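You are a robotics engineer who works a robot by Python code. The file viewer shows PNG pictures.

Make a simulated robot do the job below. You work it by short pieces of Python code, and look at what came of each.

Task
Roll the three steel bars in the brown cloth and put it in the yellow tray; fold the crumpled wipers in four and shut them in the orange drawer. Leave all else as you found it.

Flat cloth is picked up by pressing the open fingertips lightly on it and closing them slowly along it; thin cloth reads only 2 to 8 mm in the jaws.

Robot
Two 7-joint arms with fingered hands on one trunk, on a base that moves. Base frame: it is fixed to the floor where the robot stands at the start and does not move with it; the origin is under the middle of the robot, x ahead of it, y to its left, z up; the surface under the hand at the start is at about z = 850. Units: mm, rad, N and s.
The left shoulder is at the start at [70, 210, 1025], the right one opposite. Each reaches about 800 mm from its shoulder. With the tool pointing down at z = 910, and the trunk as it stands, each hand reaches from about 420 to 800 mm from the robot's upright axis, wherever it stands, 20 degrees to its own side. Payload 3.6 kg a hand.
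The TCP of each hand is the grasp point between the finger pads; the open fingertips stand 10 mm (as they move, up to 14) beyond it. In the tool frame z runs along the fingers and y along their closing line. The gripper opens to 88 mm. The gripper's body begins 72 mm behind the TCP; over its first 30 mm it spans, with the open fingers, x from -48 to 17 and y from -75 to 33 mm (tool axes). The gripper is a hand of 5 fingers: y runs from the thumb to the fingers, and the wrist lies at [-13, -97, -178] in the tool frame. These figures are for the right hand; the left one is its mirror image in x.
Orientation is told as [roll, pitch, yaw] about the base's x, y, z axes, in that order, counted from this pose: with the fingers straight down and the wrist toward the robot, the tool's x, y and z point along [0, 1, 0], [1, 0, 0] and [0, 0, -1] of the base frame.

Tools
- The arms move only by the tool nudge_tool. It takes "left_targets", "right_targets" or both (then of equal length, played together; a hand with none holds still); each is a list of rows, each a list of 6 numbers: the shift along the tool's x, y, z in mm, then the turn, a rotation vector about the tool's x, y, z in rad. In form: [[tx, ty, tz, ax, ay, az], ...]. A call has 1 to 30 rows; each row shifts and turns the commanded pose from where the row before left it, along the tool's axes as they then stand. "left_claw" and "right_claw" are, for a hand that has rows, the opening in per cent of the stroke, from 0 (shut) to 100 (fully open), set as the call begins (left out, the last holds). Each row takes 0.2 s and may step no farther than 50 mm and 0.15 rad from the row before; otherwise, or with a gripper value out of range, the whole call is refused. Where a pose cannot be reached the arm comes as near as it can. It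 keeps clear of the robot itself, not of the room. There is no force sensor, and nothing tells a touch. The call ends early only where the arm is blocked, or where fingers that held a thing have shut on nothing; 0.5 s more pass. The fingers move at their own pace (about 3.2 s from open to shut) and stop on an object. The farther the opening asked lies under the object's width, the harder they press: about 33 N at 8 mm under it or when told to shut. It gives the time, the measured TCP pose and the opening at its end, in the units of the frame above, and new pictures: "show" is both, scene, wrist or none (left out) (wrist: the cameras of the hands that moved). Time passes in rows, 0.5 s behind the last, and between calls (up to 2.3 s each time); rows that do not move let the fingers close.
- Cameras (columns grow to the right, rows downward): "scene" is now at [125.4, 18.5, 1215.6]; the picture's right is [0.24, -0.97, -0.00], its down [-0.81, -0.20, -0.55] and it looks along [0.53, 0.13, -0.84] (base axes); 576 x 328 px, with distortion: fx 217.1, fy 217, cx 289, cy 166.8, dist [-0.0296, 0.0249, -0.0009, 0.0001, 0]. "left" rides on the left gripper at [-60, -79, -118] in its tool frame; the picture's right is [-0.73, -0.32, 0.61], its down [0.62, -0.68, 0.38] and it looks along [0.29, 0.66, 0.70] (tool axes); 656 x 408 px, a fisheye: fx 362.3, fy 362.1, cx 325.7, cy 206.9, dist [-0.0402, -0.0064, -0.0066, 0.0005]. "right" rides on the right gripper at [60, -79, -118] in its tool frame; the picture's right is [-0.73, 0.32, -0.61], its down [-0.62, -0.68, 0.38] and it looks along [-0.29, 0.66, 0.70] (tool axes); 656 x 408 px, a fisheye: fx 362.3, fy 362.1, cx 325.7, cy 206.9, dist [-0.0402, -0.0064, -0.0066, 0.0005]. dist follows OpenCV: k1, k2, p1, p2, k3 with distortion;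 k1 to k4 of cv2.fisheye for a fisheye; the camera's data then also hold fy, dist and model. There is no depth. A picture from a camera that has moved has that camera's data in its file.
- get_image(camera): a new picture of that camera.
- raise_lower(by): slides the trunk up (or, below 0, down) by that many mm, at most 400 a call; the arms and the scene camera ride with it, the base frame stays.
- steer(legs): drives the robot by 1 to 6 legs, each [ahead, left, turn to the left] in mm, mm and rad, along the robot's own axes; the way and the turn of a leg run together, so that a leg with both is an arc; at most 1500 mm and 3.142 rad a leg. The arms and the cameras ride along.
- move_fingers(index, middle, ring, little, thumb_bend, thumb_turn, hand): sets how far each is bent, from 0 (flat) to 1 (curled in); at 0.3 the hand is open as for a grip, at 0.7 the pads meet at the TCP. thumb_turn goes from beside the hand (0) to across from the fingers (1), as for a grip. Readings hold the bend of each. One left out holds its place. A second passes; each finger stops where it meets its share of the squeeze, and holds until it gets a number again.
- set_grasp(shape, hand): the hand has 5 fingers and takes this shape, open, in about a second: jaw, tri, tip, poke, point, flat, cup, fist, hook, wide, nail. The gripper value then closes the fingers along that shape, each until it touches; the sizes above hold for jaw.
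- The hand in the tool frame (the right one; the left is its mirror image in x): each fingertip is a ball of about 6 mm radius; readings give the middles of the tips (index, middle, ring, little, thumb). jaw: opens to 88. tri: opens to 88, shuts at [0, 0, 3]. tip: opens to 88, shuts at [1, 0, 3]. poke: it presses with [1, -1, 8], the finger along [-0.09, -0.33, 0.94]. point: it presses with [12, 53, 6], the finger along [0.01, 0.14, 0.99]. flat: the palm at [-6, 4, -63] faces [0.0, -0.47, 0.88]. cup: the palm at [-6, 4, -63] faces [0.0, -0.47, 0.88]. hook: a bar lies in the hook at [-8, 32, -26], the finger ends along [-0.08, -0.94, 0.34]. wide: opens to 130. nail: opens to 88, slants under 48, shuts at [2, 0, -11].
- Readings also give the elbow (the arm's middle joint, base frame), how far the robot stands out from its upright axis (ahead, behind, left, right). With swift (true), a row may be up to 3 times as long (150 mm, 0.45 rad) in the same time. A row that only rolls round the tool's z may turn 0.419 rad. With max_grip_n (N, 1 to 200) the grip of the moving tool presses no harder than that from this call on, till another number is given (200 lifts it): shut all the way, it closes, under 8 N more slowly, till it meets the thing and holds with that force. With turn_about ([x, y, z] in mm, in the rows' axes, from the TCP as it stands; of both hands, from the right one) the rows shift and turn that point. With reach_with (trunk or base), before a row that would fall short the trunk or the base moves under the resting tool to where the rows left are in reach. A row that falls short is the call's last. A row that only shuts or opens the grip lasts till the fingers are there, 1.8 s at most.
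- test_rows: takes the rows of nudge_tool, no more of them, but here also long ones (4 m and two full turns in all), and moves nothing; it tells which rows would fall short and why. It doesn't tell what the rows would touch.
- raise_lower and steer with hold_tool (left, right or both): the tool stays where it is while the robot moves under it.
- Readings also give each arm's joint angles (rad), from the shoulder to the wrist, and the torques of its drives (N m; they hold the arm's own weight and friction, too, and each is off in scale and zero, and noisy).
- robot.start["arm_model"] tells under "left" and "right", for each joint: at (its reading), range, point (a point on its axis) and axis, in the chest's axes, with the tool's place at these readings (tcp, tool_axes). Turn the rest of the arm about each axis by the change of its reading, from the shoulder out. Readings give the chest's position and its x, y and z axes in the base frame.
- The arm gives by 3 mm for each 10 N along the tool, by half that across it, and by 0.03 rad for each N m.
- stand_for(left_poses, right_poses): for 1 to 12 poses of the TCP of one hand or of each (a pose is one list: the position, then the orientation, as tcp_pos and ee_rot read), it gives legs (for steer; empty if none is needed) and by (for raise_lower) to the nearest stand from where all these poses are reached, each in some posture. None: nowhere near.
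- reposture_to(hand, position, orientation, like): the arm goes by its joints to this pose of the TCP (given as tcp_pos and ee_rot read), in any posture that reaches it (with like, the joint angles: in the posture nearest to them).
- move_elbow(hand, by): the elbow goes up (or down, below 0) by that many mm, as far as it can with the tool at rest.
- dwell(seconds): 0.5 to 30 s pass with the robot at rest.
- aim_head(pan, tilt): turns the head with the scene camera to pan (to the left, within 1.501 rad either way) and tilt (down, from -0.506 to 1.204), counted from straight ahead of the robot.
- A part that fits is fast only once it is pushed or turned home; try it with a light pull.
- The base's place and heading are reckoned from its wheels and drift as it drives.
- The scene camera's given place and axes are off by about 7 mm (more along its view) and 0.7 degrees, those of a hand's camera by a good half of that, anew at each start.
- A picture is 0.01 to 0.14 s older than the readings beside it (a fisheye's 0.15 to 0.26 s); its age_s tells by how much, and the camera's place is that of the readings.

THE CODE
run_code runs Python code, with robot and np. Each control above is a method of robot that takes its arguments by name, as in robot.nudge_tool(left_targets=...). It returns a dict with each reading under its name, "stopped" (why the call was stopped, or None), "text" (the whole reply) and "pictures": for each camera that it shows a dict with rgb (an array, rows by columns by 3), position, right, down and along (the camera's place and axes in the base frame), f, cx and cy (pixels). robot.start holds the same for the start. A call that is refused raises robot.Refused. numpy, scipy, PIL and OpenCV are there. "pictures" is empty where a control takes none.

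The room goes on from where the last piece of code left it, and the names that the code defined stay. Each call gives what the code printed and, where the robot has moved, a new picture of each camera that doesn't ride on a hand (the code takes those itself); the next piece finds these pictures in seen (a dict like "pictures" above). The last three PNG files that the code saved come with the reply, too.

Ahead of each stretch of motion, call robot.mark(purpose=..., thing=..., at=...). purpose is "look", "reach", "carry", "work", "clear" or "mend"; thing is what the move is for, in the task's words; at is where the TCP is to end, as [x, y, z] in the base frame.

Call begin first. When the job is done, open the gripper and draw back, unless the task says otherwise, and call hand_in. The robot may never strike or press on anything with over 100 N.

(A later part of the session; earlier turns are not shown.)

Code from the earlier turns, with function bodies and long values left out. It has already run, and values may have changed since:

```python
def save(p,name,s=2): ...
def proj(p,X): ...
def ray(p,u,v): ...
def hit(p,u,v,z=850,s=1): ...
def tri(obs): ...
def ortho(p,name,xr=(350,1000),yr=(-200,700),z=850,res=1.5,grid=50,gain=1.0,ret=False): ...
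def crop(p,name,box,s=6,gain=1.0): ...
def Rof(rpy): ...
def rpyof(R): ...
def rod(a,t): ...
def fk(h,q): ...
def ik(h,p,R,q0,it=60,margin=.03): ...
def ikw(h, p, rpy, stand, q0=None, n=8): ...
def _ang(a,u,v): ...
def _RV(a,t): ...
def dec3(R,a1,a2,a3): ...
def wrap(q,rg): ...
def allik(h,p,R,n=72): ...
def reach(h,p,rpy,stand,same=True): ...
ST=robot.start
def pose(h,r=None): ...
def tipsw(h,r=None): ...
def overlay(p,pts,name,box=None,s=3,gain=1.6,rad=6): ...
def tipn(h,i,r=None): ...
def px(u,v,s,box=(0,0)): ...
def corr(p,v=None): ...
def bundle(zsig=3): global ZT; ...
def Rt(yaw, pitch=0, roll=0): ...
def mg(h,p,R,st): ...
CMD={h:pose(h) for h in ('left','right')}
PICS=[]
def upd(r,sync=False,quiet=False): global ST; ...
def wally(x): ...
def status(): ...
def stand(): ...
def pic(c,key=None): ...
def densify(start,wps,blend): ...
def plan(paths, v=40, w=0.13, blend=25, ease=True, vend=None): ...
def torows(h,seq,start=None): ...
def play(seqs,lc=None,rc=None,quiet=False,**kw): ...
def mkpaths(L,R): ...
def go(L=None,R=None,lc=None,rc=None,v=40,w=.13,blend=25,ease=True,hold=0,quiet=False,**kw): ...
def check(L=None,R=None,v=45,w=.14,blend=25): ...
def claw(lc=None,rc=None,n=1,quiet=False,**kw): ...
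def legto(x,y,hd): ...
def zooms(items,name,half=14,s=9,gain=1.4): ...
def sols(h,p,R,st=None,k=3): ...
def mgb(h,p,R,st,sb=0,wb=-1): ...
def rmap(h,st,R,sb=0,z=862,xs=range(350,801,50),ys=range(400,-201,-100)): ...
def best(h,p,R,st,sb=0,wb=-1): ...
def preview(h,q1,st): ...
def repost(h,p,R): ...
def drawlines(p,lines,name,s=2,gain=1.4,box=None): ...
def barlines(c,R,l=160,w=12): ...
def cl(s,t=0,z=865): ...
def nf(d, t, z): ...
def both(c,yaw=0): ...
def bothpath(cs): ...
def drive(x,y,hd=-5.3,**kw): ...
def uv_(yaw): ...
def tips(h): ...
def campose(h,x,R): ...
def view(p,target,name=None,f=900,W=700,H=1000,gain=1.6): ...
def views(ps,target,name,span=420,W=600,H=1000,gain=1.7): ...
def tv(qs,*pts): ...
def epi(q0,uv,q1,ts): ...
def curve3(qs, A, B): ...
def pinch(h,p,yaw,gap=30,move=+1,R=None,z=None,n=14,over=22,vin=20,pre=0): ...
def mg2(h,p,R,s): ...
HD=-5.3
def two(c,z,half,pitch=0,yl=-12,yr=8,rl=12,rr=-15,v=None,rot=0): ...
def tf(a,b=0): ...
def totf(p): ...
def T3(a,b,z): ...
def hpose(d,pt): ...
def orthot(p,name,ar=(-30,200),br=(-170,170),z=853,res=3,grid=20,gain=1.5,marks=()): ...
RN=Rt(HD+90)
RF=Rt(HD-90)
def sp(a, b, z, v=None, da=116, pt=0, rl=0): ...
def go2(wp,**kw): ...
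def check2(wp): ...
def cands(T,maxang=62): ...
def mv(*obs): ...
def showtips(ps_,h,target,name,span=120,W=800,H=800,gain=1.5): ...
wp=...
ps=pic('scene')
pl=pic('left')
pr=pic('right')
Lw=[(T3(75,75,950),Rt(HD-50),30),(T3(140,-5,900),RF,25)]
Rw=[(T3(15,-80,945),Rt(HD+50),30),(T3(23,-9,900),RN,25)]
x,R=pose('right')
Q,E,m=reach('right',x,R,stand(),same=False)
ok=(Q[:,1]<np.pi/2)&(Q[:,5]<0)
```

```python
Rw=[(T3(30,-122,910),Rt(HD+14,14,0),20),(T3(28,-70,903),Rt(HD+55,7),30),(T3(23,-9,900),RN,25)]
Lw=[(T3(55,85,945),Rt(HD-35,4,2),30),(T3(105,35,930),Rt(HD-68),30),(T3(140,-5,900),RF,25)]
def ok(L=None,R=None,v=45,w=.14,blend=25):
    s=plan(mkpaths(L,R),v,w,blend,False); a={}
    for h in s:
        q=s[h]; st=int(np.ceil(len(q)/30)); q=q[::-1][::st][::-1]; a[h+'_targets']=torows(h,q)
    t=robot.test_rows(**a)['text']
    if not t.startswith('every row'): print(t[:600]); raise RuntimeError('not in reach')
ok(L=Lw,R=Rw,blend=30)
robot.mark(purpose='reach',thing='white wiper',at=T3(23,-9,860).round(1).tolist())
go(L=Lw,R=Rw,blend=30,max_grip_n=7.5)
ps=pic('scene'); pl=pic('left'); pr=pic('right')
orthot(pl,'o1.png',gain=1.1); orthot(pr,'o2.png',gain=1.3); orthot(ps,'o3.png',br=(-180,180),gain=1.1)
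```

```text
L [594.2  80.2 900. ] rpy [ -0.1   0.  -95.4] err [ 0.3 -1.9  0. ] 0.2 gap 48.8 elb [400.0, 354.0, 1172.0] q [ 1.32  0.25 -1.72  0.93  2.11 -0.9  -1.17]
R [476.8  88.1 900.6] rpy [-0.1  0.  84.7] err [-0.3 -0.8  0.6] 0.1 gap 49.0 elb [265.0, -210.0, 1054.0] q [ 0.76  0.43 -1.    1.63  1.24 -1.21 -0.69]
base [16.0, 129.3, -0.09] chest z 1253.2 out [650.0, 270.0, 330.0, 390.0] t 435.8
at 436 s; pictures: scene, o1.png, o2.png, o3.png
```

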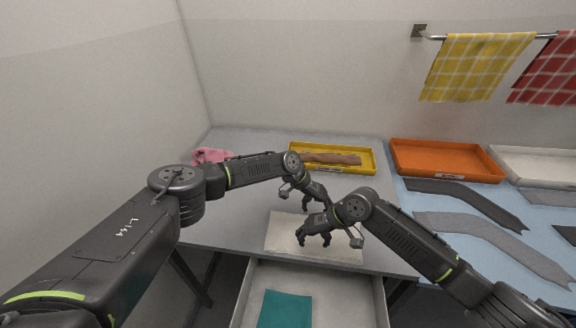

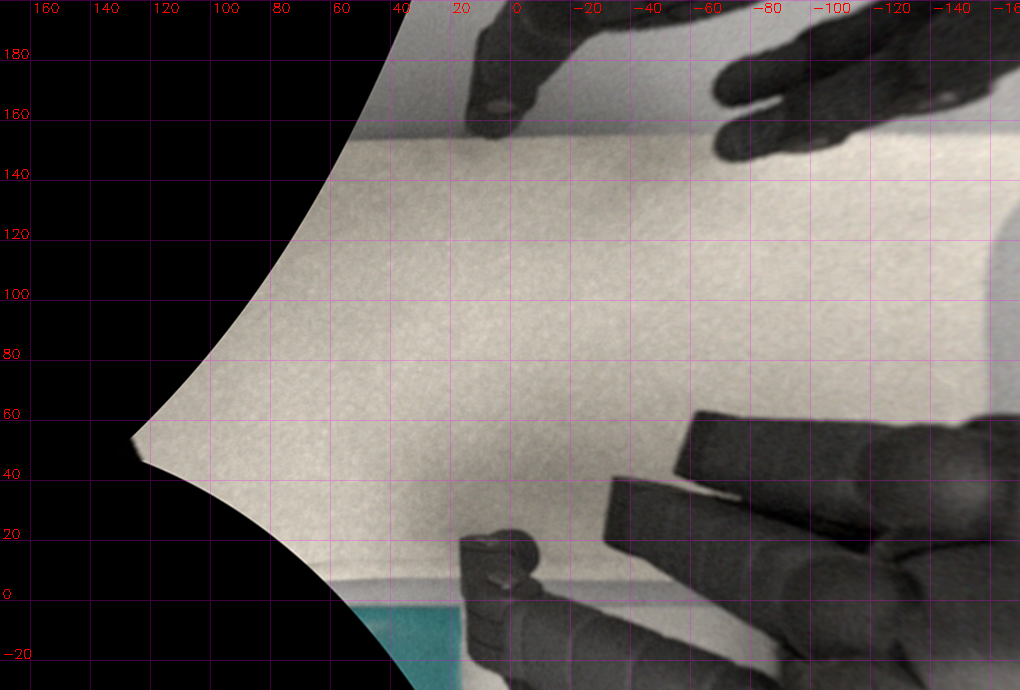

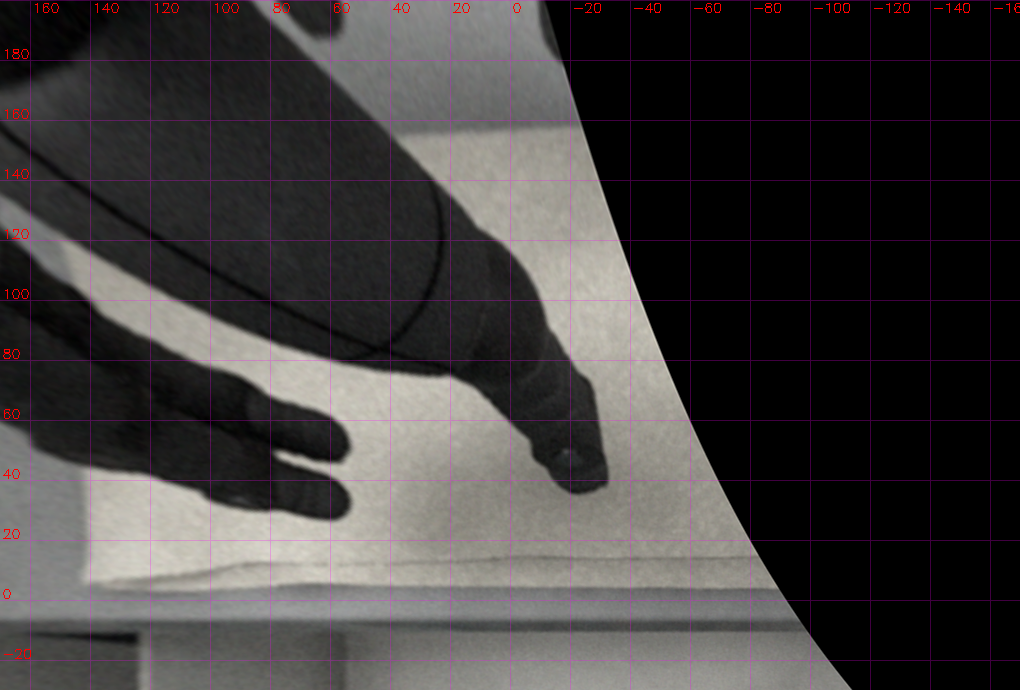

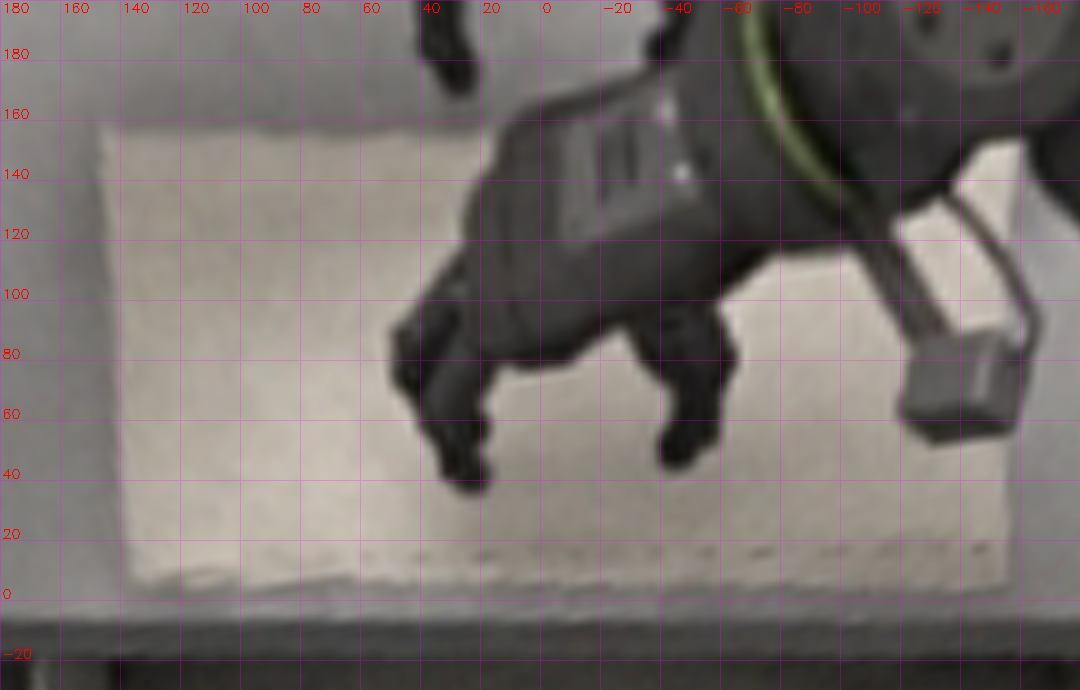

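```python
pn=T3(22,-7.5,860.2); pf=T3(140,-3,861)
go(L=[(pf+[0,0,9],RF,12),(pf,RF,4)],R=[(pn+[0,0,9],RN,12),(pn,RN,4)],blend=6,max_grip_n=7.5,quiet=True)
print('down',ST['left_tcp_pos'],ST['right_tcp_pos'])
claw(lc=0,rc=0,n=3,quiet=True)
print('shut',ST['left_tcp_pos'],ST['right_tcp_pos'],ST['left_finger_gap'],ST['right_finger_gap'],tips('left'),tips('right'))
robot.mark(purpose='work',thing='white wiper',at=(pn+[0,0,150]).round(1).tolist())
go(L=[(pf+[0,0,10],RF,5),(pf+[0,0,38],RF,12)],R=[(pn+[0,0,10],RN,5),(pn+[0,0,38],RN,12)],max_grip_n=7,quiet=True)
print(ST['left_finger_gap'],ST['right_finger_gap'],tips('left'),tips('right'))
pl=pic('left'); pr=pic('right'); ps=pic('scene')
V=views([pr],pn+[0,0,25],'v0.png',span=160,W=1100,H=800,gain=1.4); V=views([pl],pf+[0,0,25],'v1.png',span=160,W=1100,H=800,gain=1.3)
V=views([ps],pn+[30,0,15],'v2.png',span=240,W=1200,H=800,gain=1.2)
```

```text
down [594.1, 82.3, 862.4] [475.7, 89.8, 862.1]
shut [593.9, 82.4, 863.1] [476.3, 90.2, 862.9] 0.0 0.0 [[-6.8, 2.6, 3.1], [7.4, 3.1, 3.6], [0.7, -9.5, 4.1]] [[8.2, 0.8, 2.5], [-6.3, 3.8, 3.1], [-0.7, -10.4, 2.1]]
0.0 0.0 [[-6.8, 2.6, 3.1], [7.4, 3.1, 3.6], [0.7, -9.5, 4.1]] [[7.2, 0.7, 2.3], [-6.3, 3.8, 3.1], [-0.7, -10.4, 2.1]]
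at 443 s; pictures: scene, v0.png, v1.png, v2.png
```

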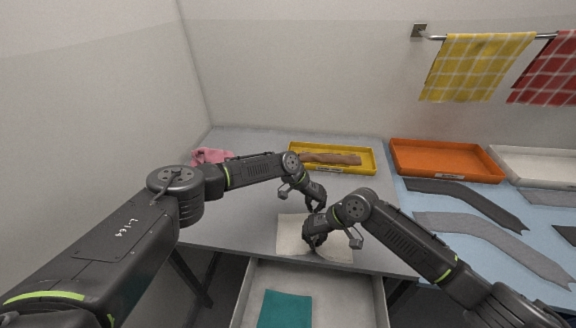

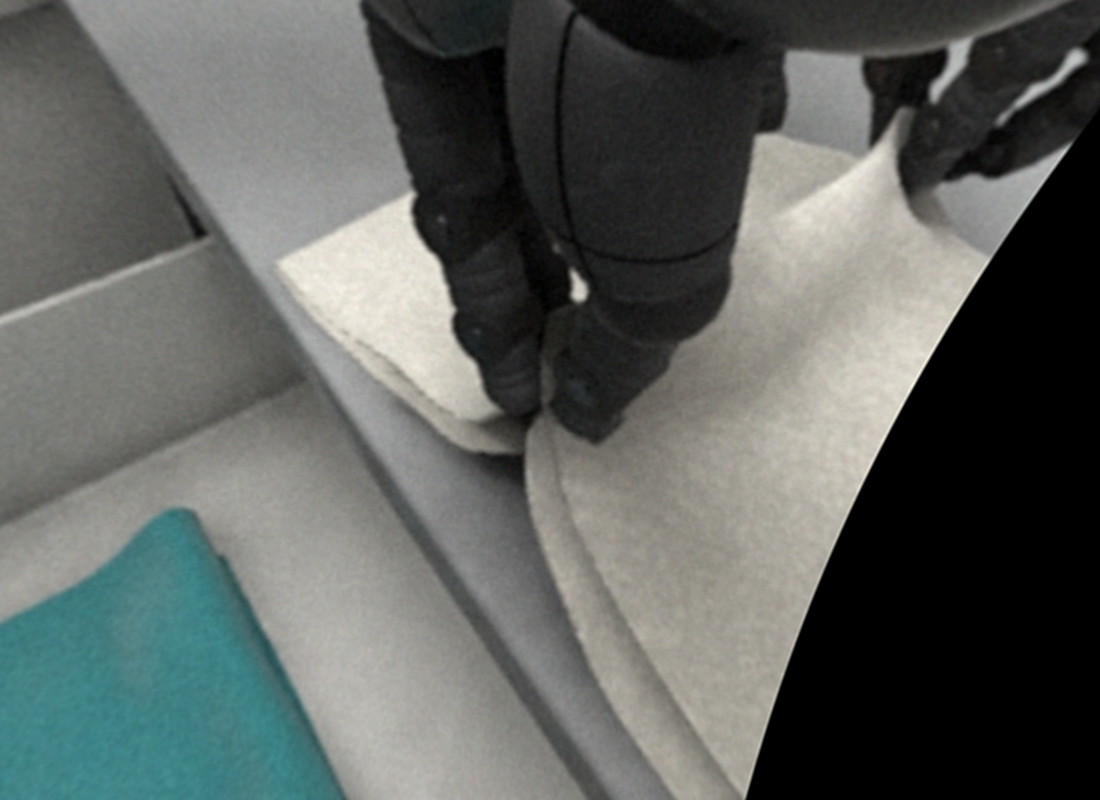

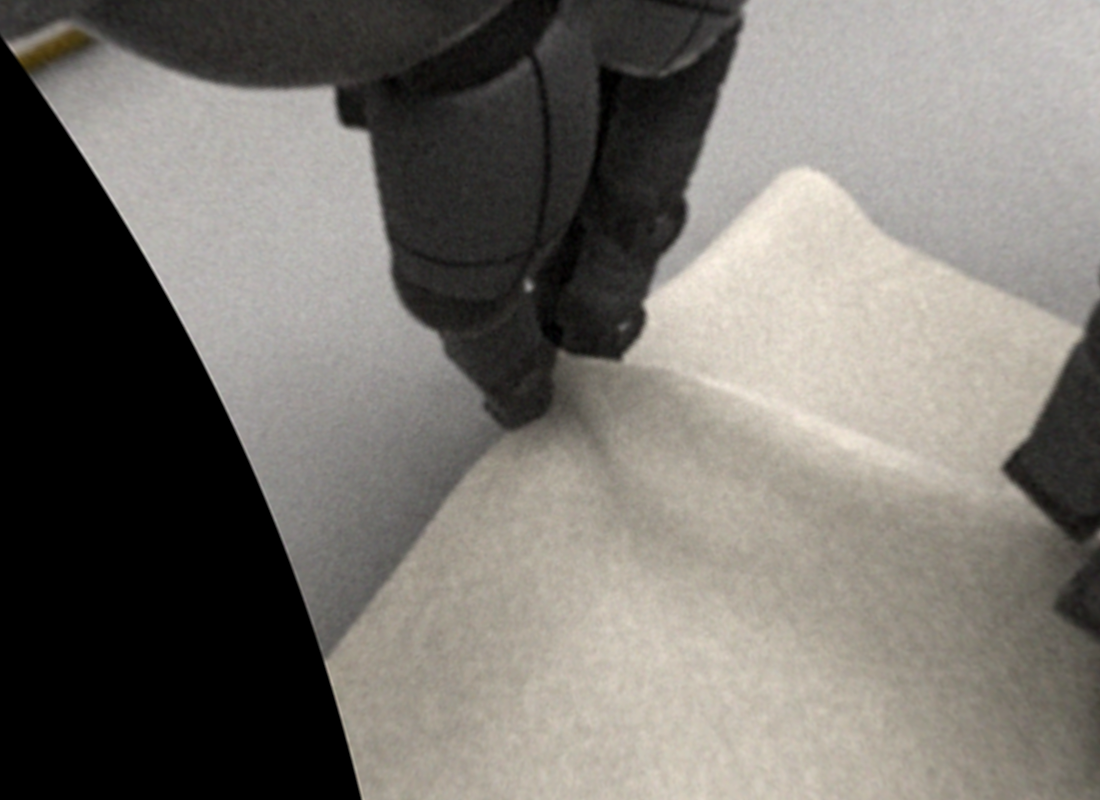

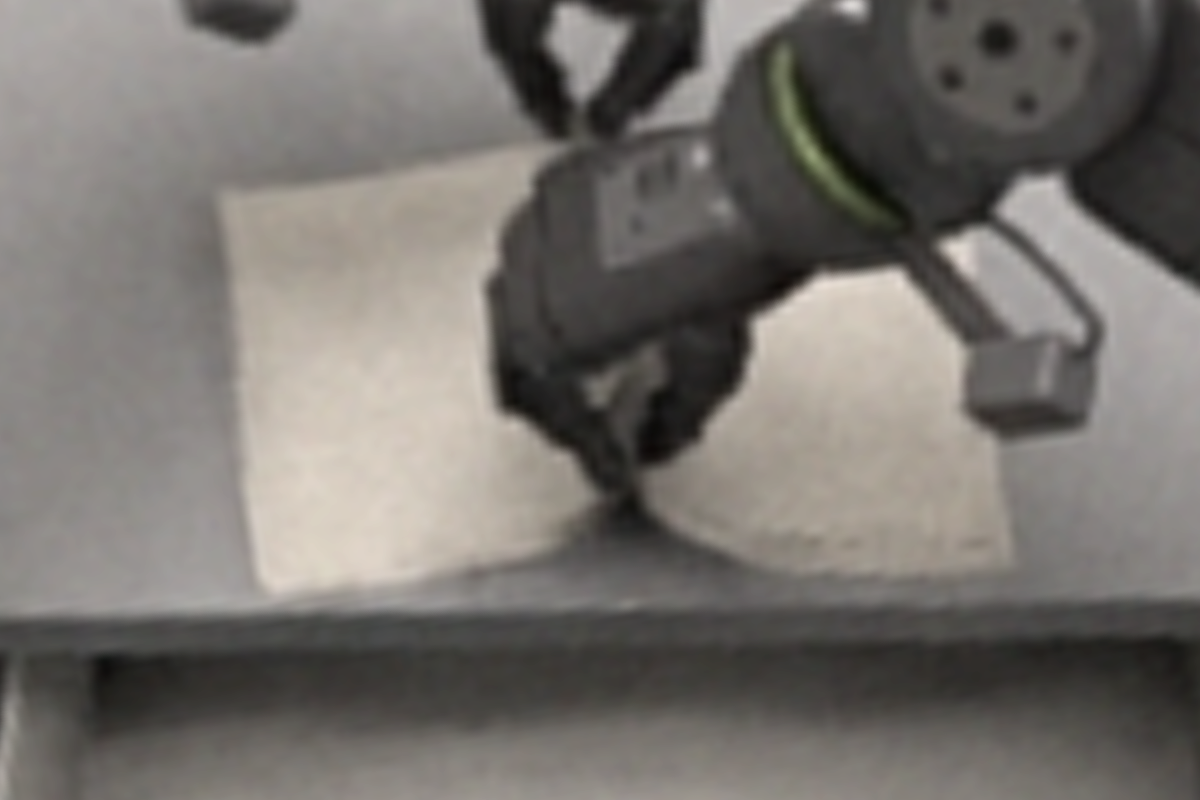

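```python
import inspect
status()
print(CMD)
```

```text
L [594.   82.7 898.8] rpy [ -0.1   0.  -95.4] err [-0.1 -1.4 -0.2] 0.2 gap 0.0 elb [399.0, 356.0, 1172.0] q [ 1.31  0.26 -1.71  0.94  2.11 -0.9  -1.17]
R [475.8  89.4 898.7] rpy [ 0.2  0.  84.7] err [-0.4 -1.1  0.5] 0.2 gap 0.0 elb [265.0, -208.0, 1053.0] q [ 0.75  0.42 -1.    1.62  1.24 -1.21 -0.69]
base [16.0, 129.3, -0.09] chest z 1253.5 out [650.0, 270.0, 330.0, 390.0] t 443.4
{'left': (array([594.12434598,  84.08094366, 899.        ]), array([[ 0.9957247 , -0.09237059,  0.        ],
       [-0.09237059, -0.9957247 , -0.        ],
       [ 0.        ,  0.        , -1.        ]])), 'right': (array([476.21316395,  90.49991184, 898.2       ]), array([[-0.9957247 ,  0.09237059,  0.        ],
       [ 0.09237059,  0.9957247 ,  0.        ],
       [ 0.        ,  0.        , -1.        ]]))}
at 443 s; pictures: none, as the robot has not moved
```

```python
ps=pic('scene'); pl=pic('left'); pr=pic('right')
save(ps,'s.png',2); save(pl,'l.png',2); save(pr,'r.png',2)
print(tips('left'),tips('right'))
```

```text
[[-6.8, 2.6, 3.1], [7.4, 3.1, 3.6], [0.7, -9.5, 4.1]] [[7.2, 0.7, 2.3], [-6.3, 3.8, 3.1], [-0.7, -10.4, 2.1]]
at 443 s; pictures: s.png, l.png, r.png
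```

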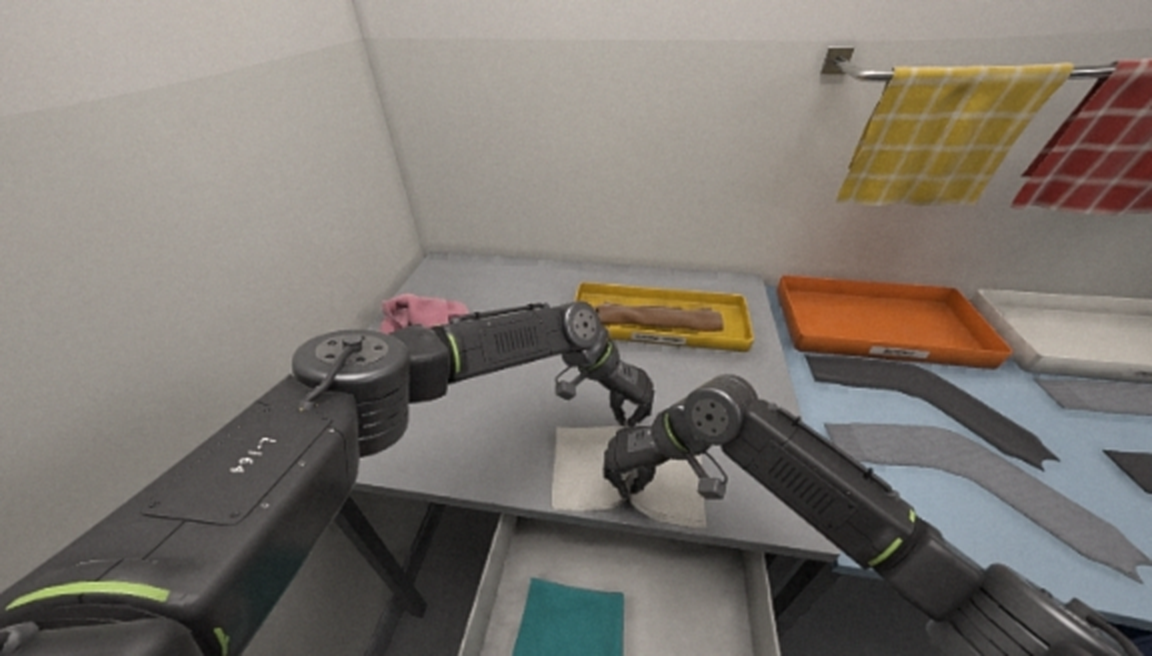

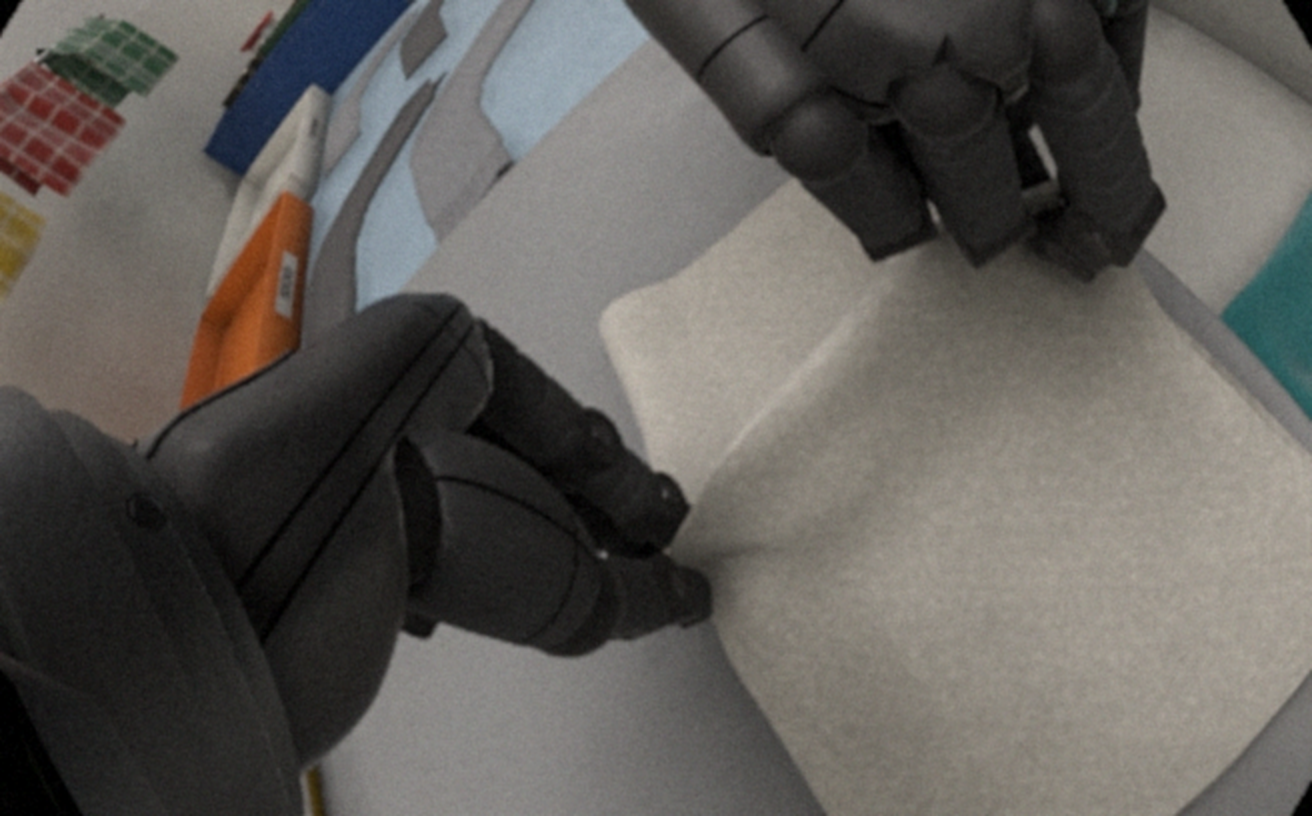

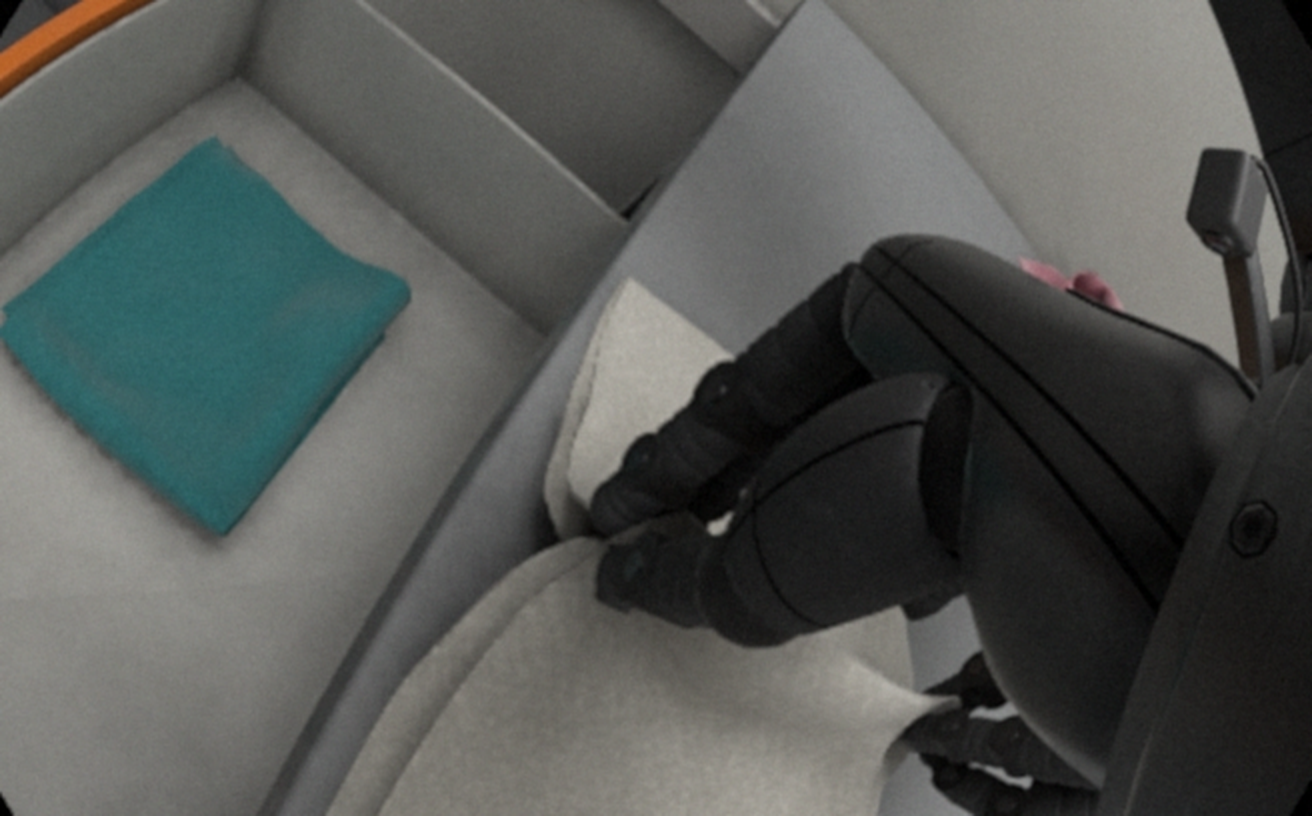

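```python
wp=[sp(20,-8,1008,da=120),sp(-150,-120,1008,da=120),sp(-186,-172,915,da=120)]
ok(L=[w[0] for w in wp],R=[w[1] for w in wp])
rest=[sp(-186,-190,862,da=120),sp(-186,-156,842,da=120,pt=-3),sp(-186,-106,792,da=120,pt=-6),sp(-186,-66,752,da=120,pt=-8),sp(-186,-50,740,da=120,pt=-8)]
check2(wp+rest)
```

```text
every row is in reach
left fingertips at the last pose, as now bent (base frame): [[377.0, 54.0, 738.0], [391.0, 52.0, 737.0], [406.0, 65.0, 794.0], [416.0, 66.0, 798.0], [386.0, 65.0, 735.0]]
right fingertips at the last pose, as now bent (base frame): [[258.0, 68.0, 737.0], [271.0, 69.0, 737.0], [286.0, 69.0, 795.0], [296.0, 67.0, 800.0], [265.0, 56.0, 739.0]]
at 443 s; pictures: scene
```

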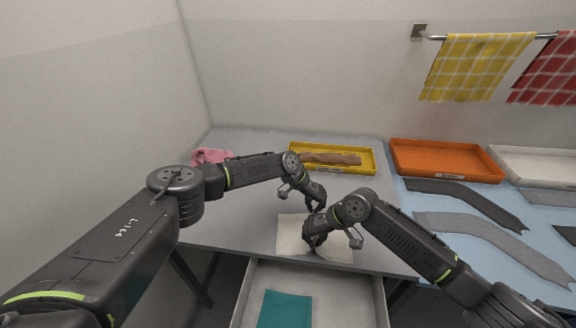

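```python
robot.mark(purpose='carry',thing='white wiper',at=list(map(float,T3(-186,-172,915))))
go2(wp,v=32,max_grip_n=7)
ps=pic('scene'); pl=pic('left'); pr=pic('right')
save(ps,'s.png',2); save(pl,'l.png',2); save(pr,'r.png',2)
print(tips('left'),tips('right'))
```

```text
L [373.  -66.1 915.8] rpy [ -0.2  -0.1 -95.3] err [-0.4 -0.9  0.8] 0.3 gap 0.0 elb [407.0, 293.0, 1224.0] q [ 1.51  0.05 -2.03  1.65  1.36 -0.48  0.14]
R [254.3 -54.7 915.8] rpy [ 0.3  0.  84.8] err [ 0.4 -0.6  0.8] 0.3 gap 0.0 elb [100.0, -383.0, 1180.0] q [ 0.58  1.34 -1.25  2.45  1.29 -0.77 -0.61]
base [16.0, 129.3, -0.09] chest z 1256.0 out [450.0, 270.0, 280.0, 570.0] t 447.8
[[-6.8, 2.6, 3.1], [7.4, 3.1, 3.6], [0.7, -9.5, 4.1]] [[7.2, 0.7, 2.3], [-6.3, 3.8, 3.1], [-0.7, -10.4, 2.1]]
at 449 s; pictures: scene, s.png, l.png, r.png
```

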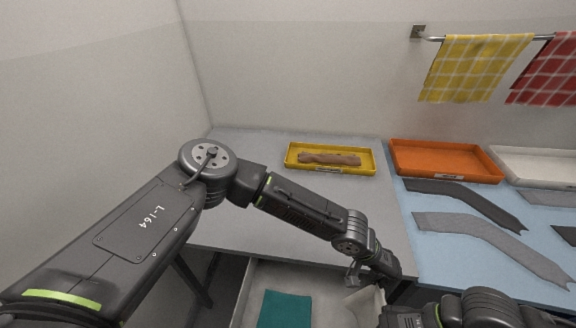

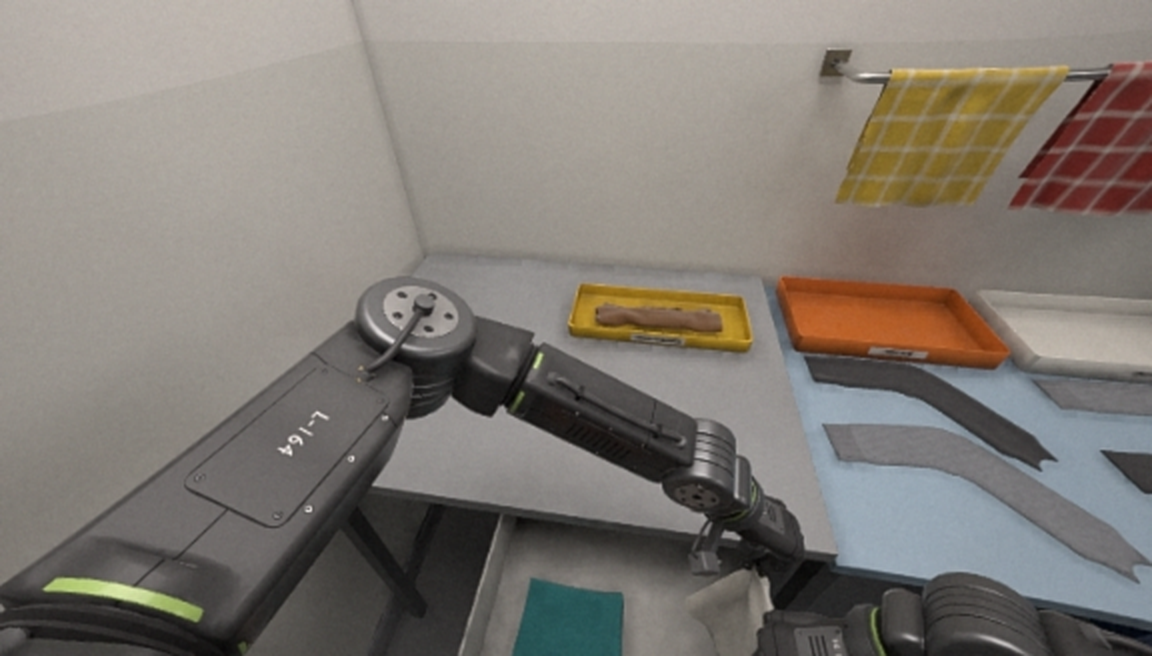

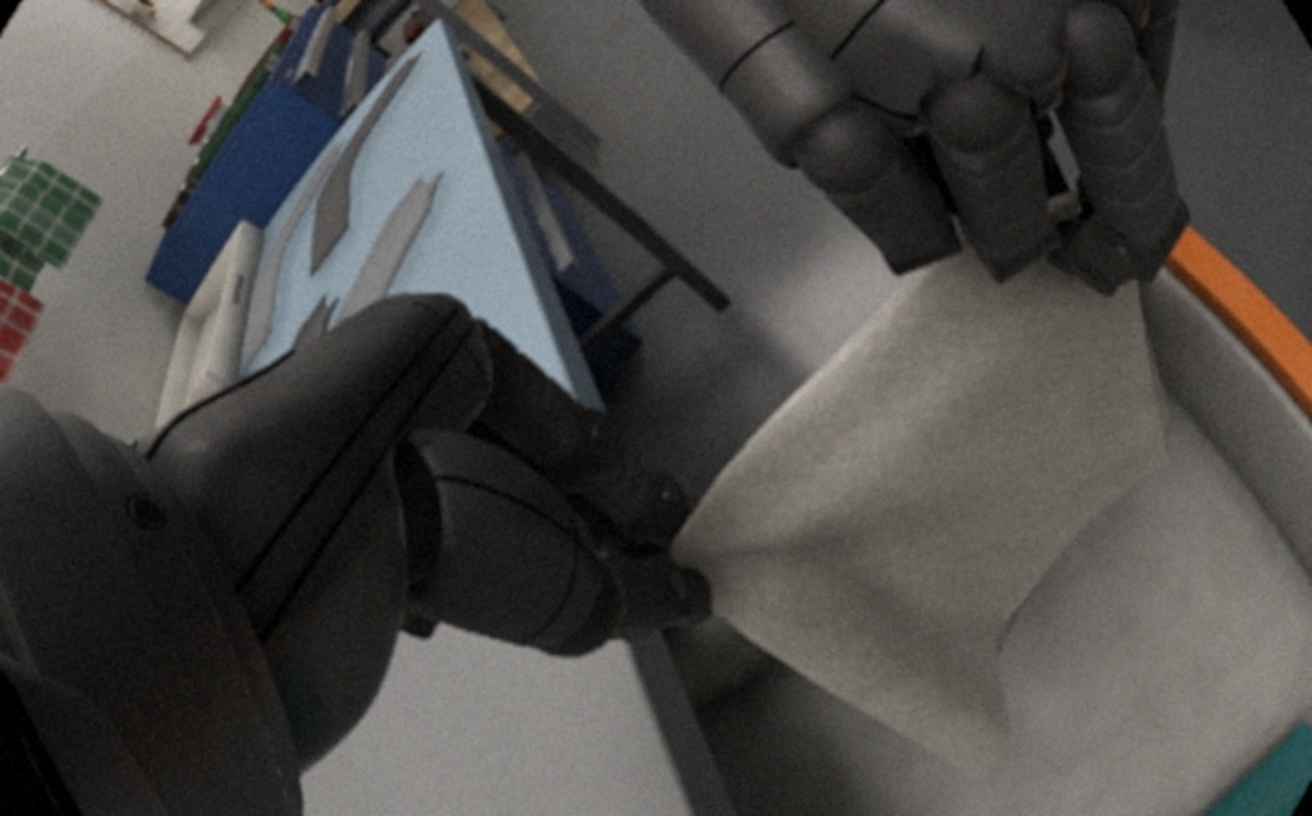

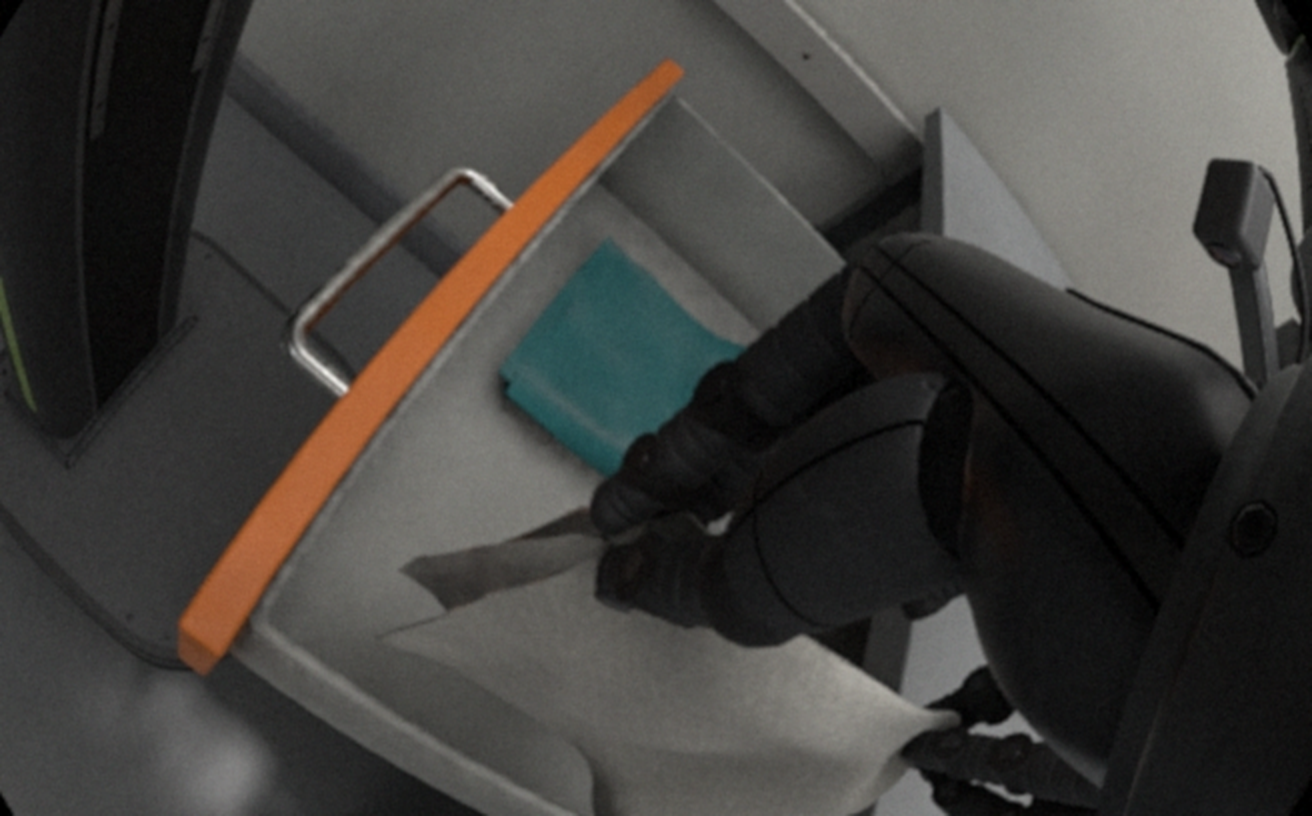

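```python
qs=views([ps,pl,pr],T3(-126,-172,820),'v.png',span=330,W=640,H=800,gain=1.7)
```

```text
at 449 s; pictures: v.png
```

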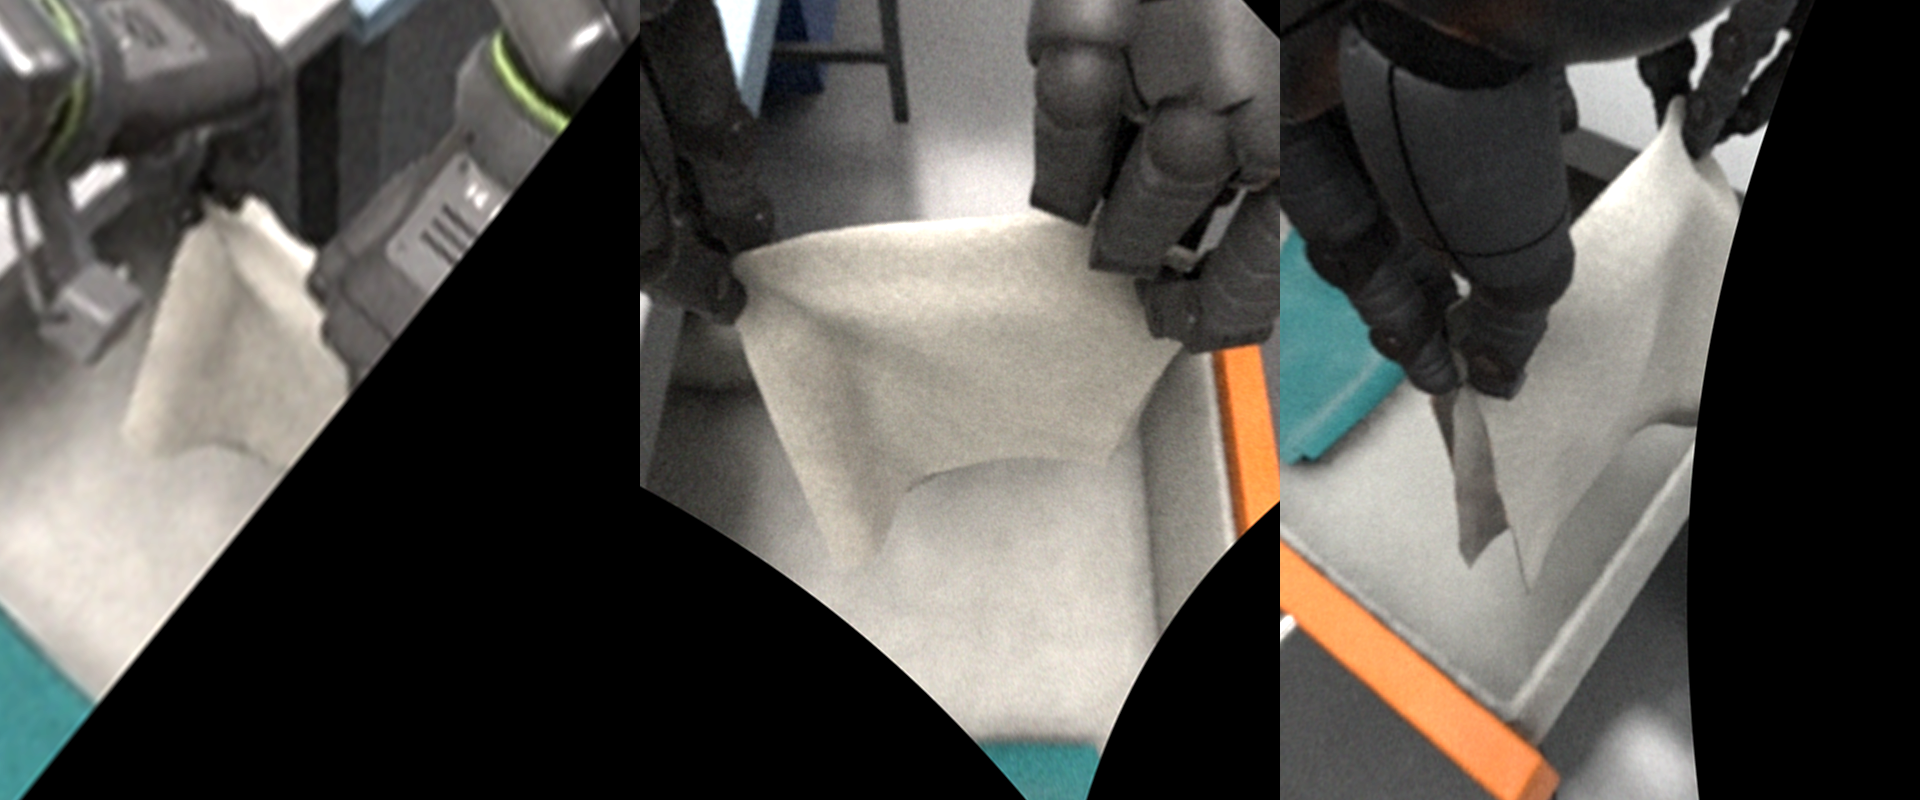

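```python
for nm,pts in [('left leaf far corner',[(128,445),(835,567)]),('left leaf near corner',[(1108,462),(1468,570)]),('left leaf wave',[(245,450),(925,478)])]:
    r=tv(qs,*pts); print(nm,r, totf(r[0] if isinstance(r,tuple) else r))
```

```text
left leaf far corner (array([3.709e+02, 7.000e-01, 7.863e+02]), [0.3, 0.3]) [ -74.6 -106.6]
left leaf near corner (array([240.5, -39.2, 771.6]), [3.2, 3.2]) [-200.7 -158.4]
left leaf wave (array([331. , -32.9, 787.3]), [2.2, 2.2]) [-111.2 -143.8]
at 449 s; pictures: none, as the robot has not moved
```

```python
for i,p in enumerate(PICS):
    st=p['st']; x=np.array(st['right_tcp_pos'])
    if x[0]<330 and st['clock']>250: print(i,p['cam'],st['clock'],x,totf(x))
```

```text
183 scene 338.2 [244.2  74.3 732.8] [-207.5  -45.1]
184 left 338.2 [244.2  74.3 732.8] [-207.5  -45.1]
185 right 338.2 [244.2  74.3 732.8] [-207.5  -45.1]
186 scene 342.5 [158.3  82.8 731.6] [-293.8  -44.5]
187 left 342.5 [158.3  82.8 731.6] [-293.8  -44.5]
196 left 362.0 [280.7 240.8 901.2] [-186.6  124.1]
197 right 362.0 [280.7 240.8 901.2] [-186.6  124.1]
198 scene 362.0 [280.7 240.8 901.2] [-186.6  124.1]
199 left 367.7 [269.4 116.8 742.8] [-186.4   -0.4]
200 right 367.7 [269.4 116.8 742.8] [-186.4   -0.4]
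201 scene 367.7 [269.4 116.8 742.8] [-186.4   -0.4]
202 left 374.2 [270.1  56.3 900.9] [-180.1  -60.6]
203 right 374.2 [270.1  56.3 900.9] [-180.1  -60.6]
204 scene 374.2 [270.1  56.3 900.9] [-180.1  -60.6]
244 scene 447.8 [254.3 -54.7 915.8] [-185.6 -172.6]
245 left 447.8 [254.3 -54.7 915.8] [-185.6 -172.6]
246 right 447.8 [254.3 -54.7 915.8] [-185.6 -172.6]
at 449 s; pictures: none, as the robot has not moved
```

```python
qt=views([corr(PICS[198]),corr(PICS[196]),corr(PICS[197])],T3(-126,125,805),'v1.png',span=330,W=640,H=800,gain=1.7)
qt2=views([corr(PICS[201]),corr(PICS[199]),corr(PICS[200])],T3(-126,50,725),'v2.png',span=300,W=640,H=800,gain=1.7)
```

```text
at 449 s; pictures: v1.png, v2.png
```

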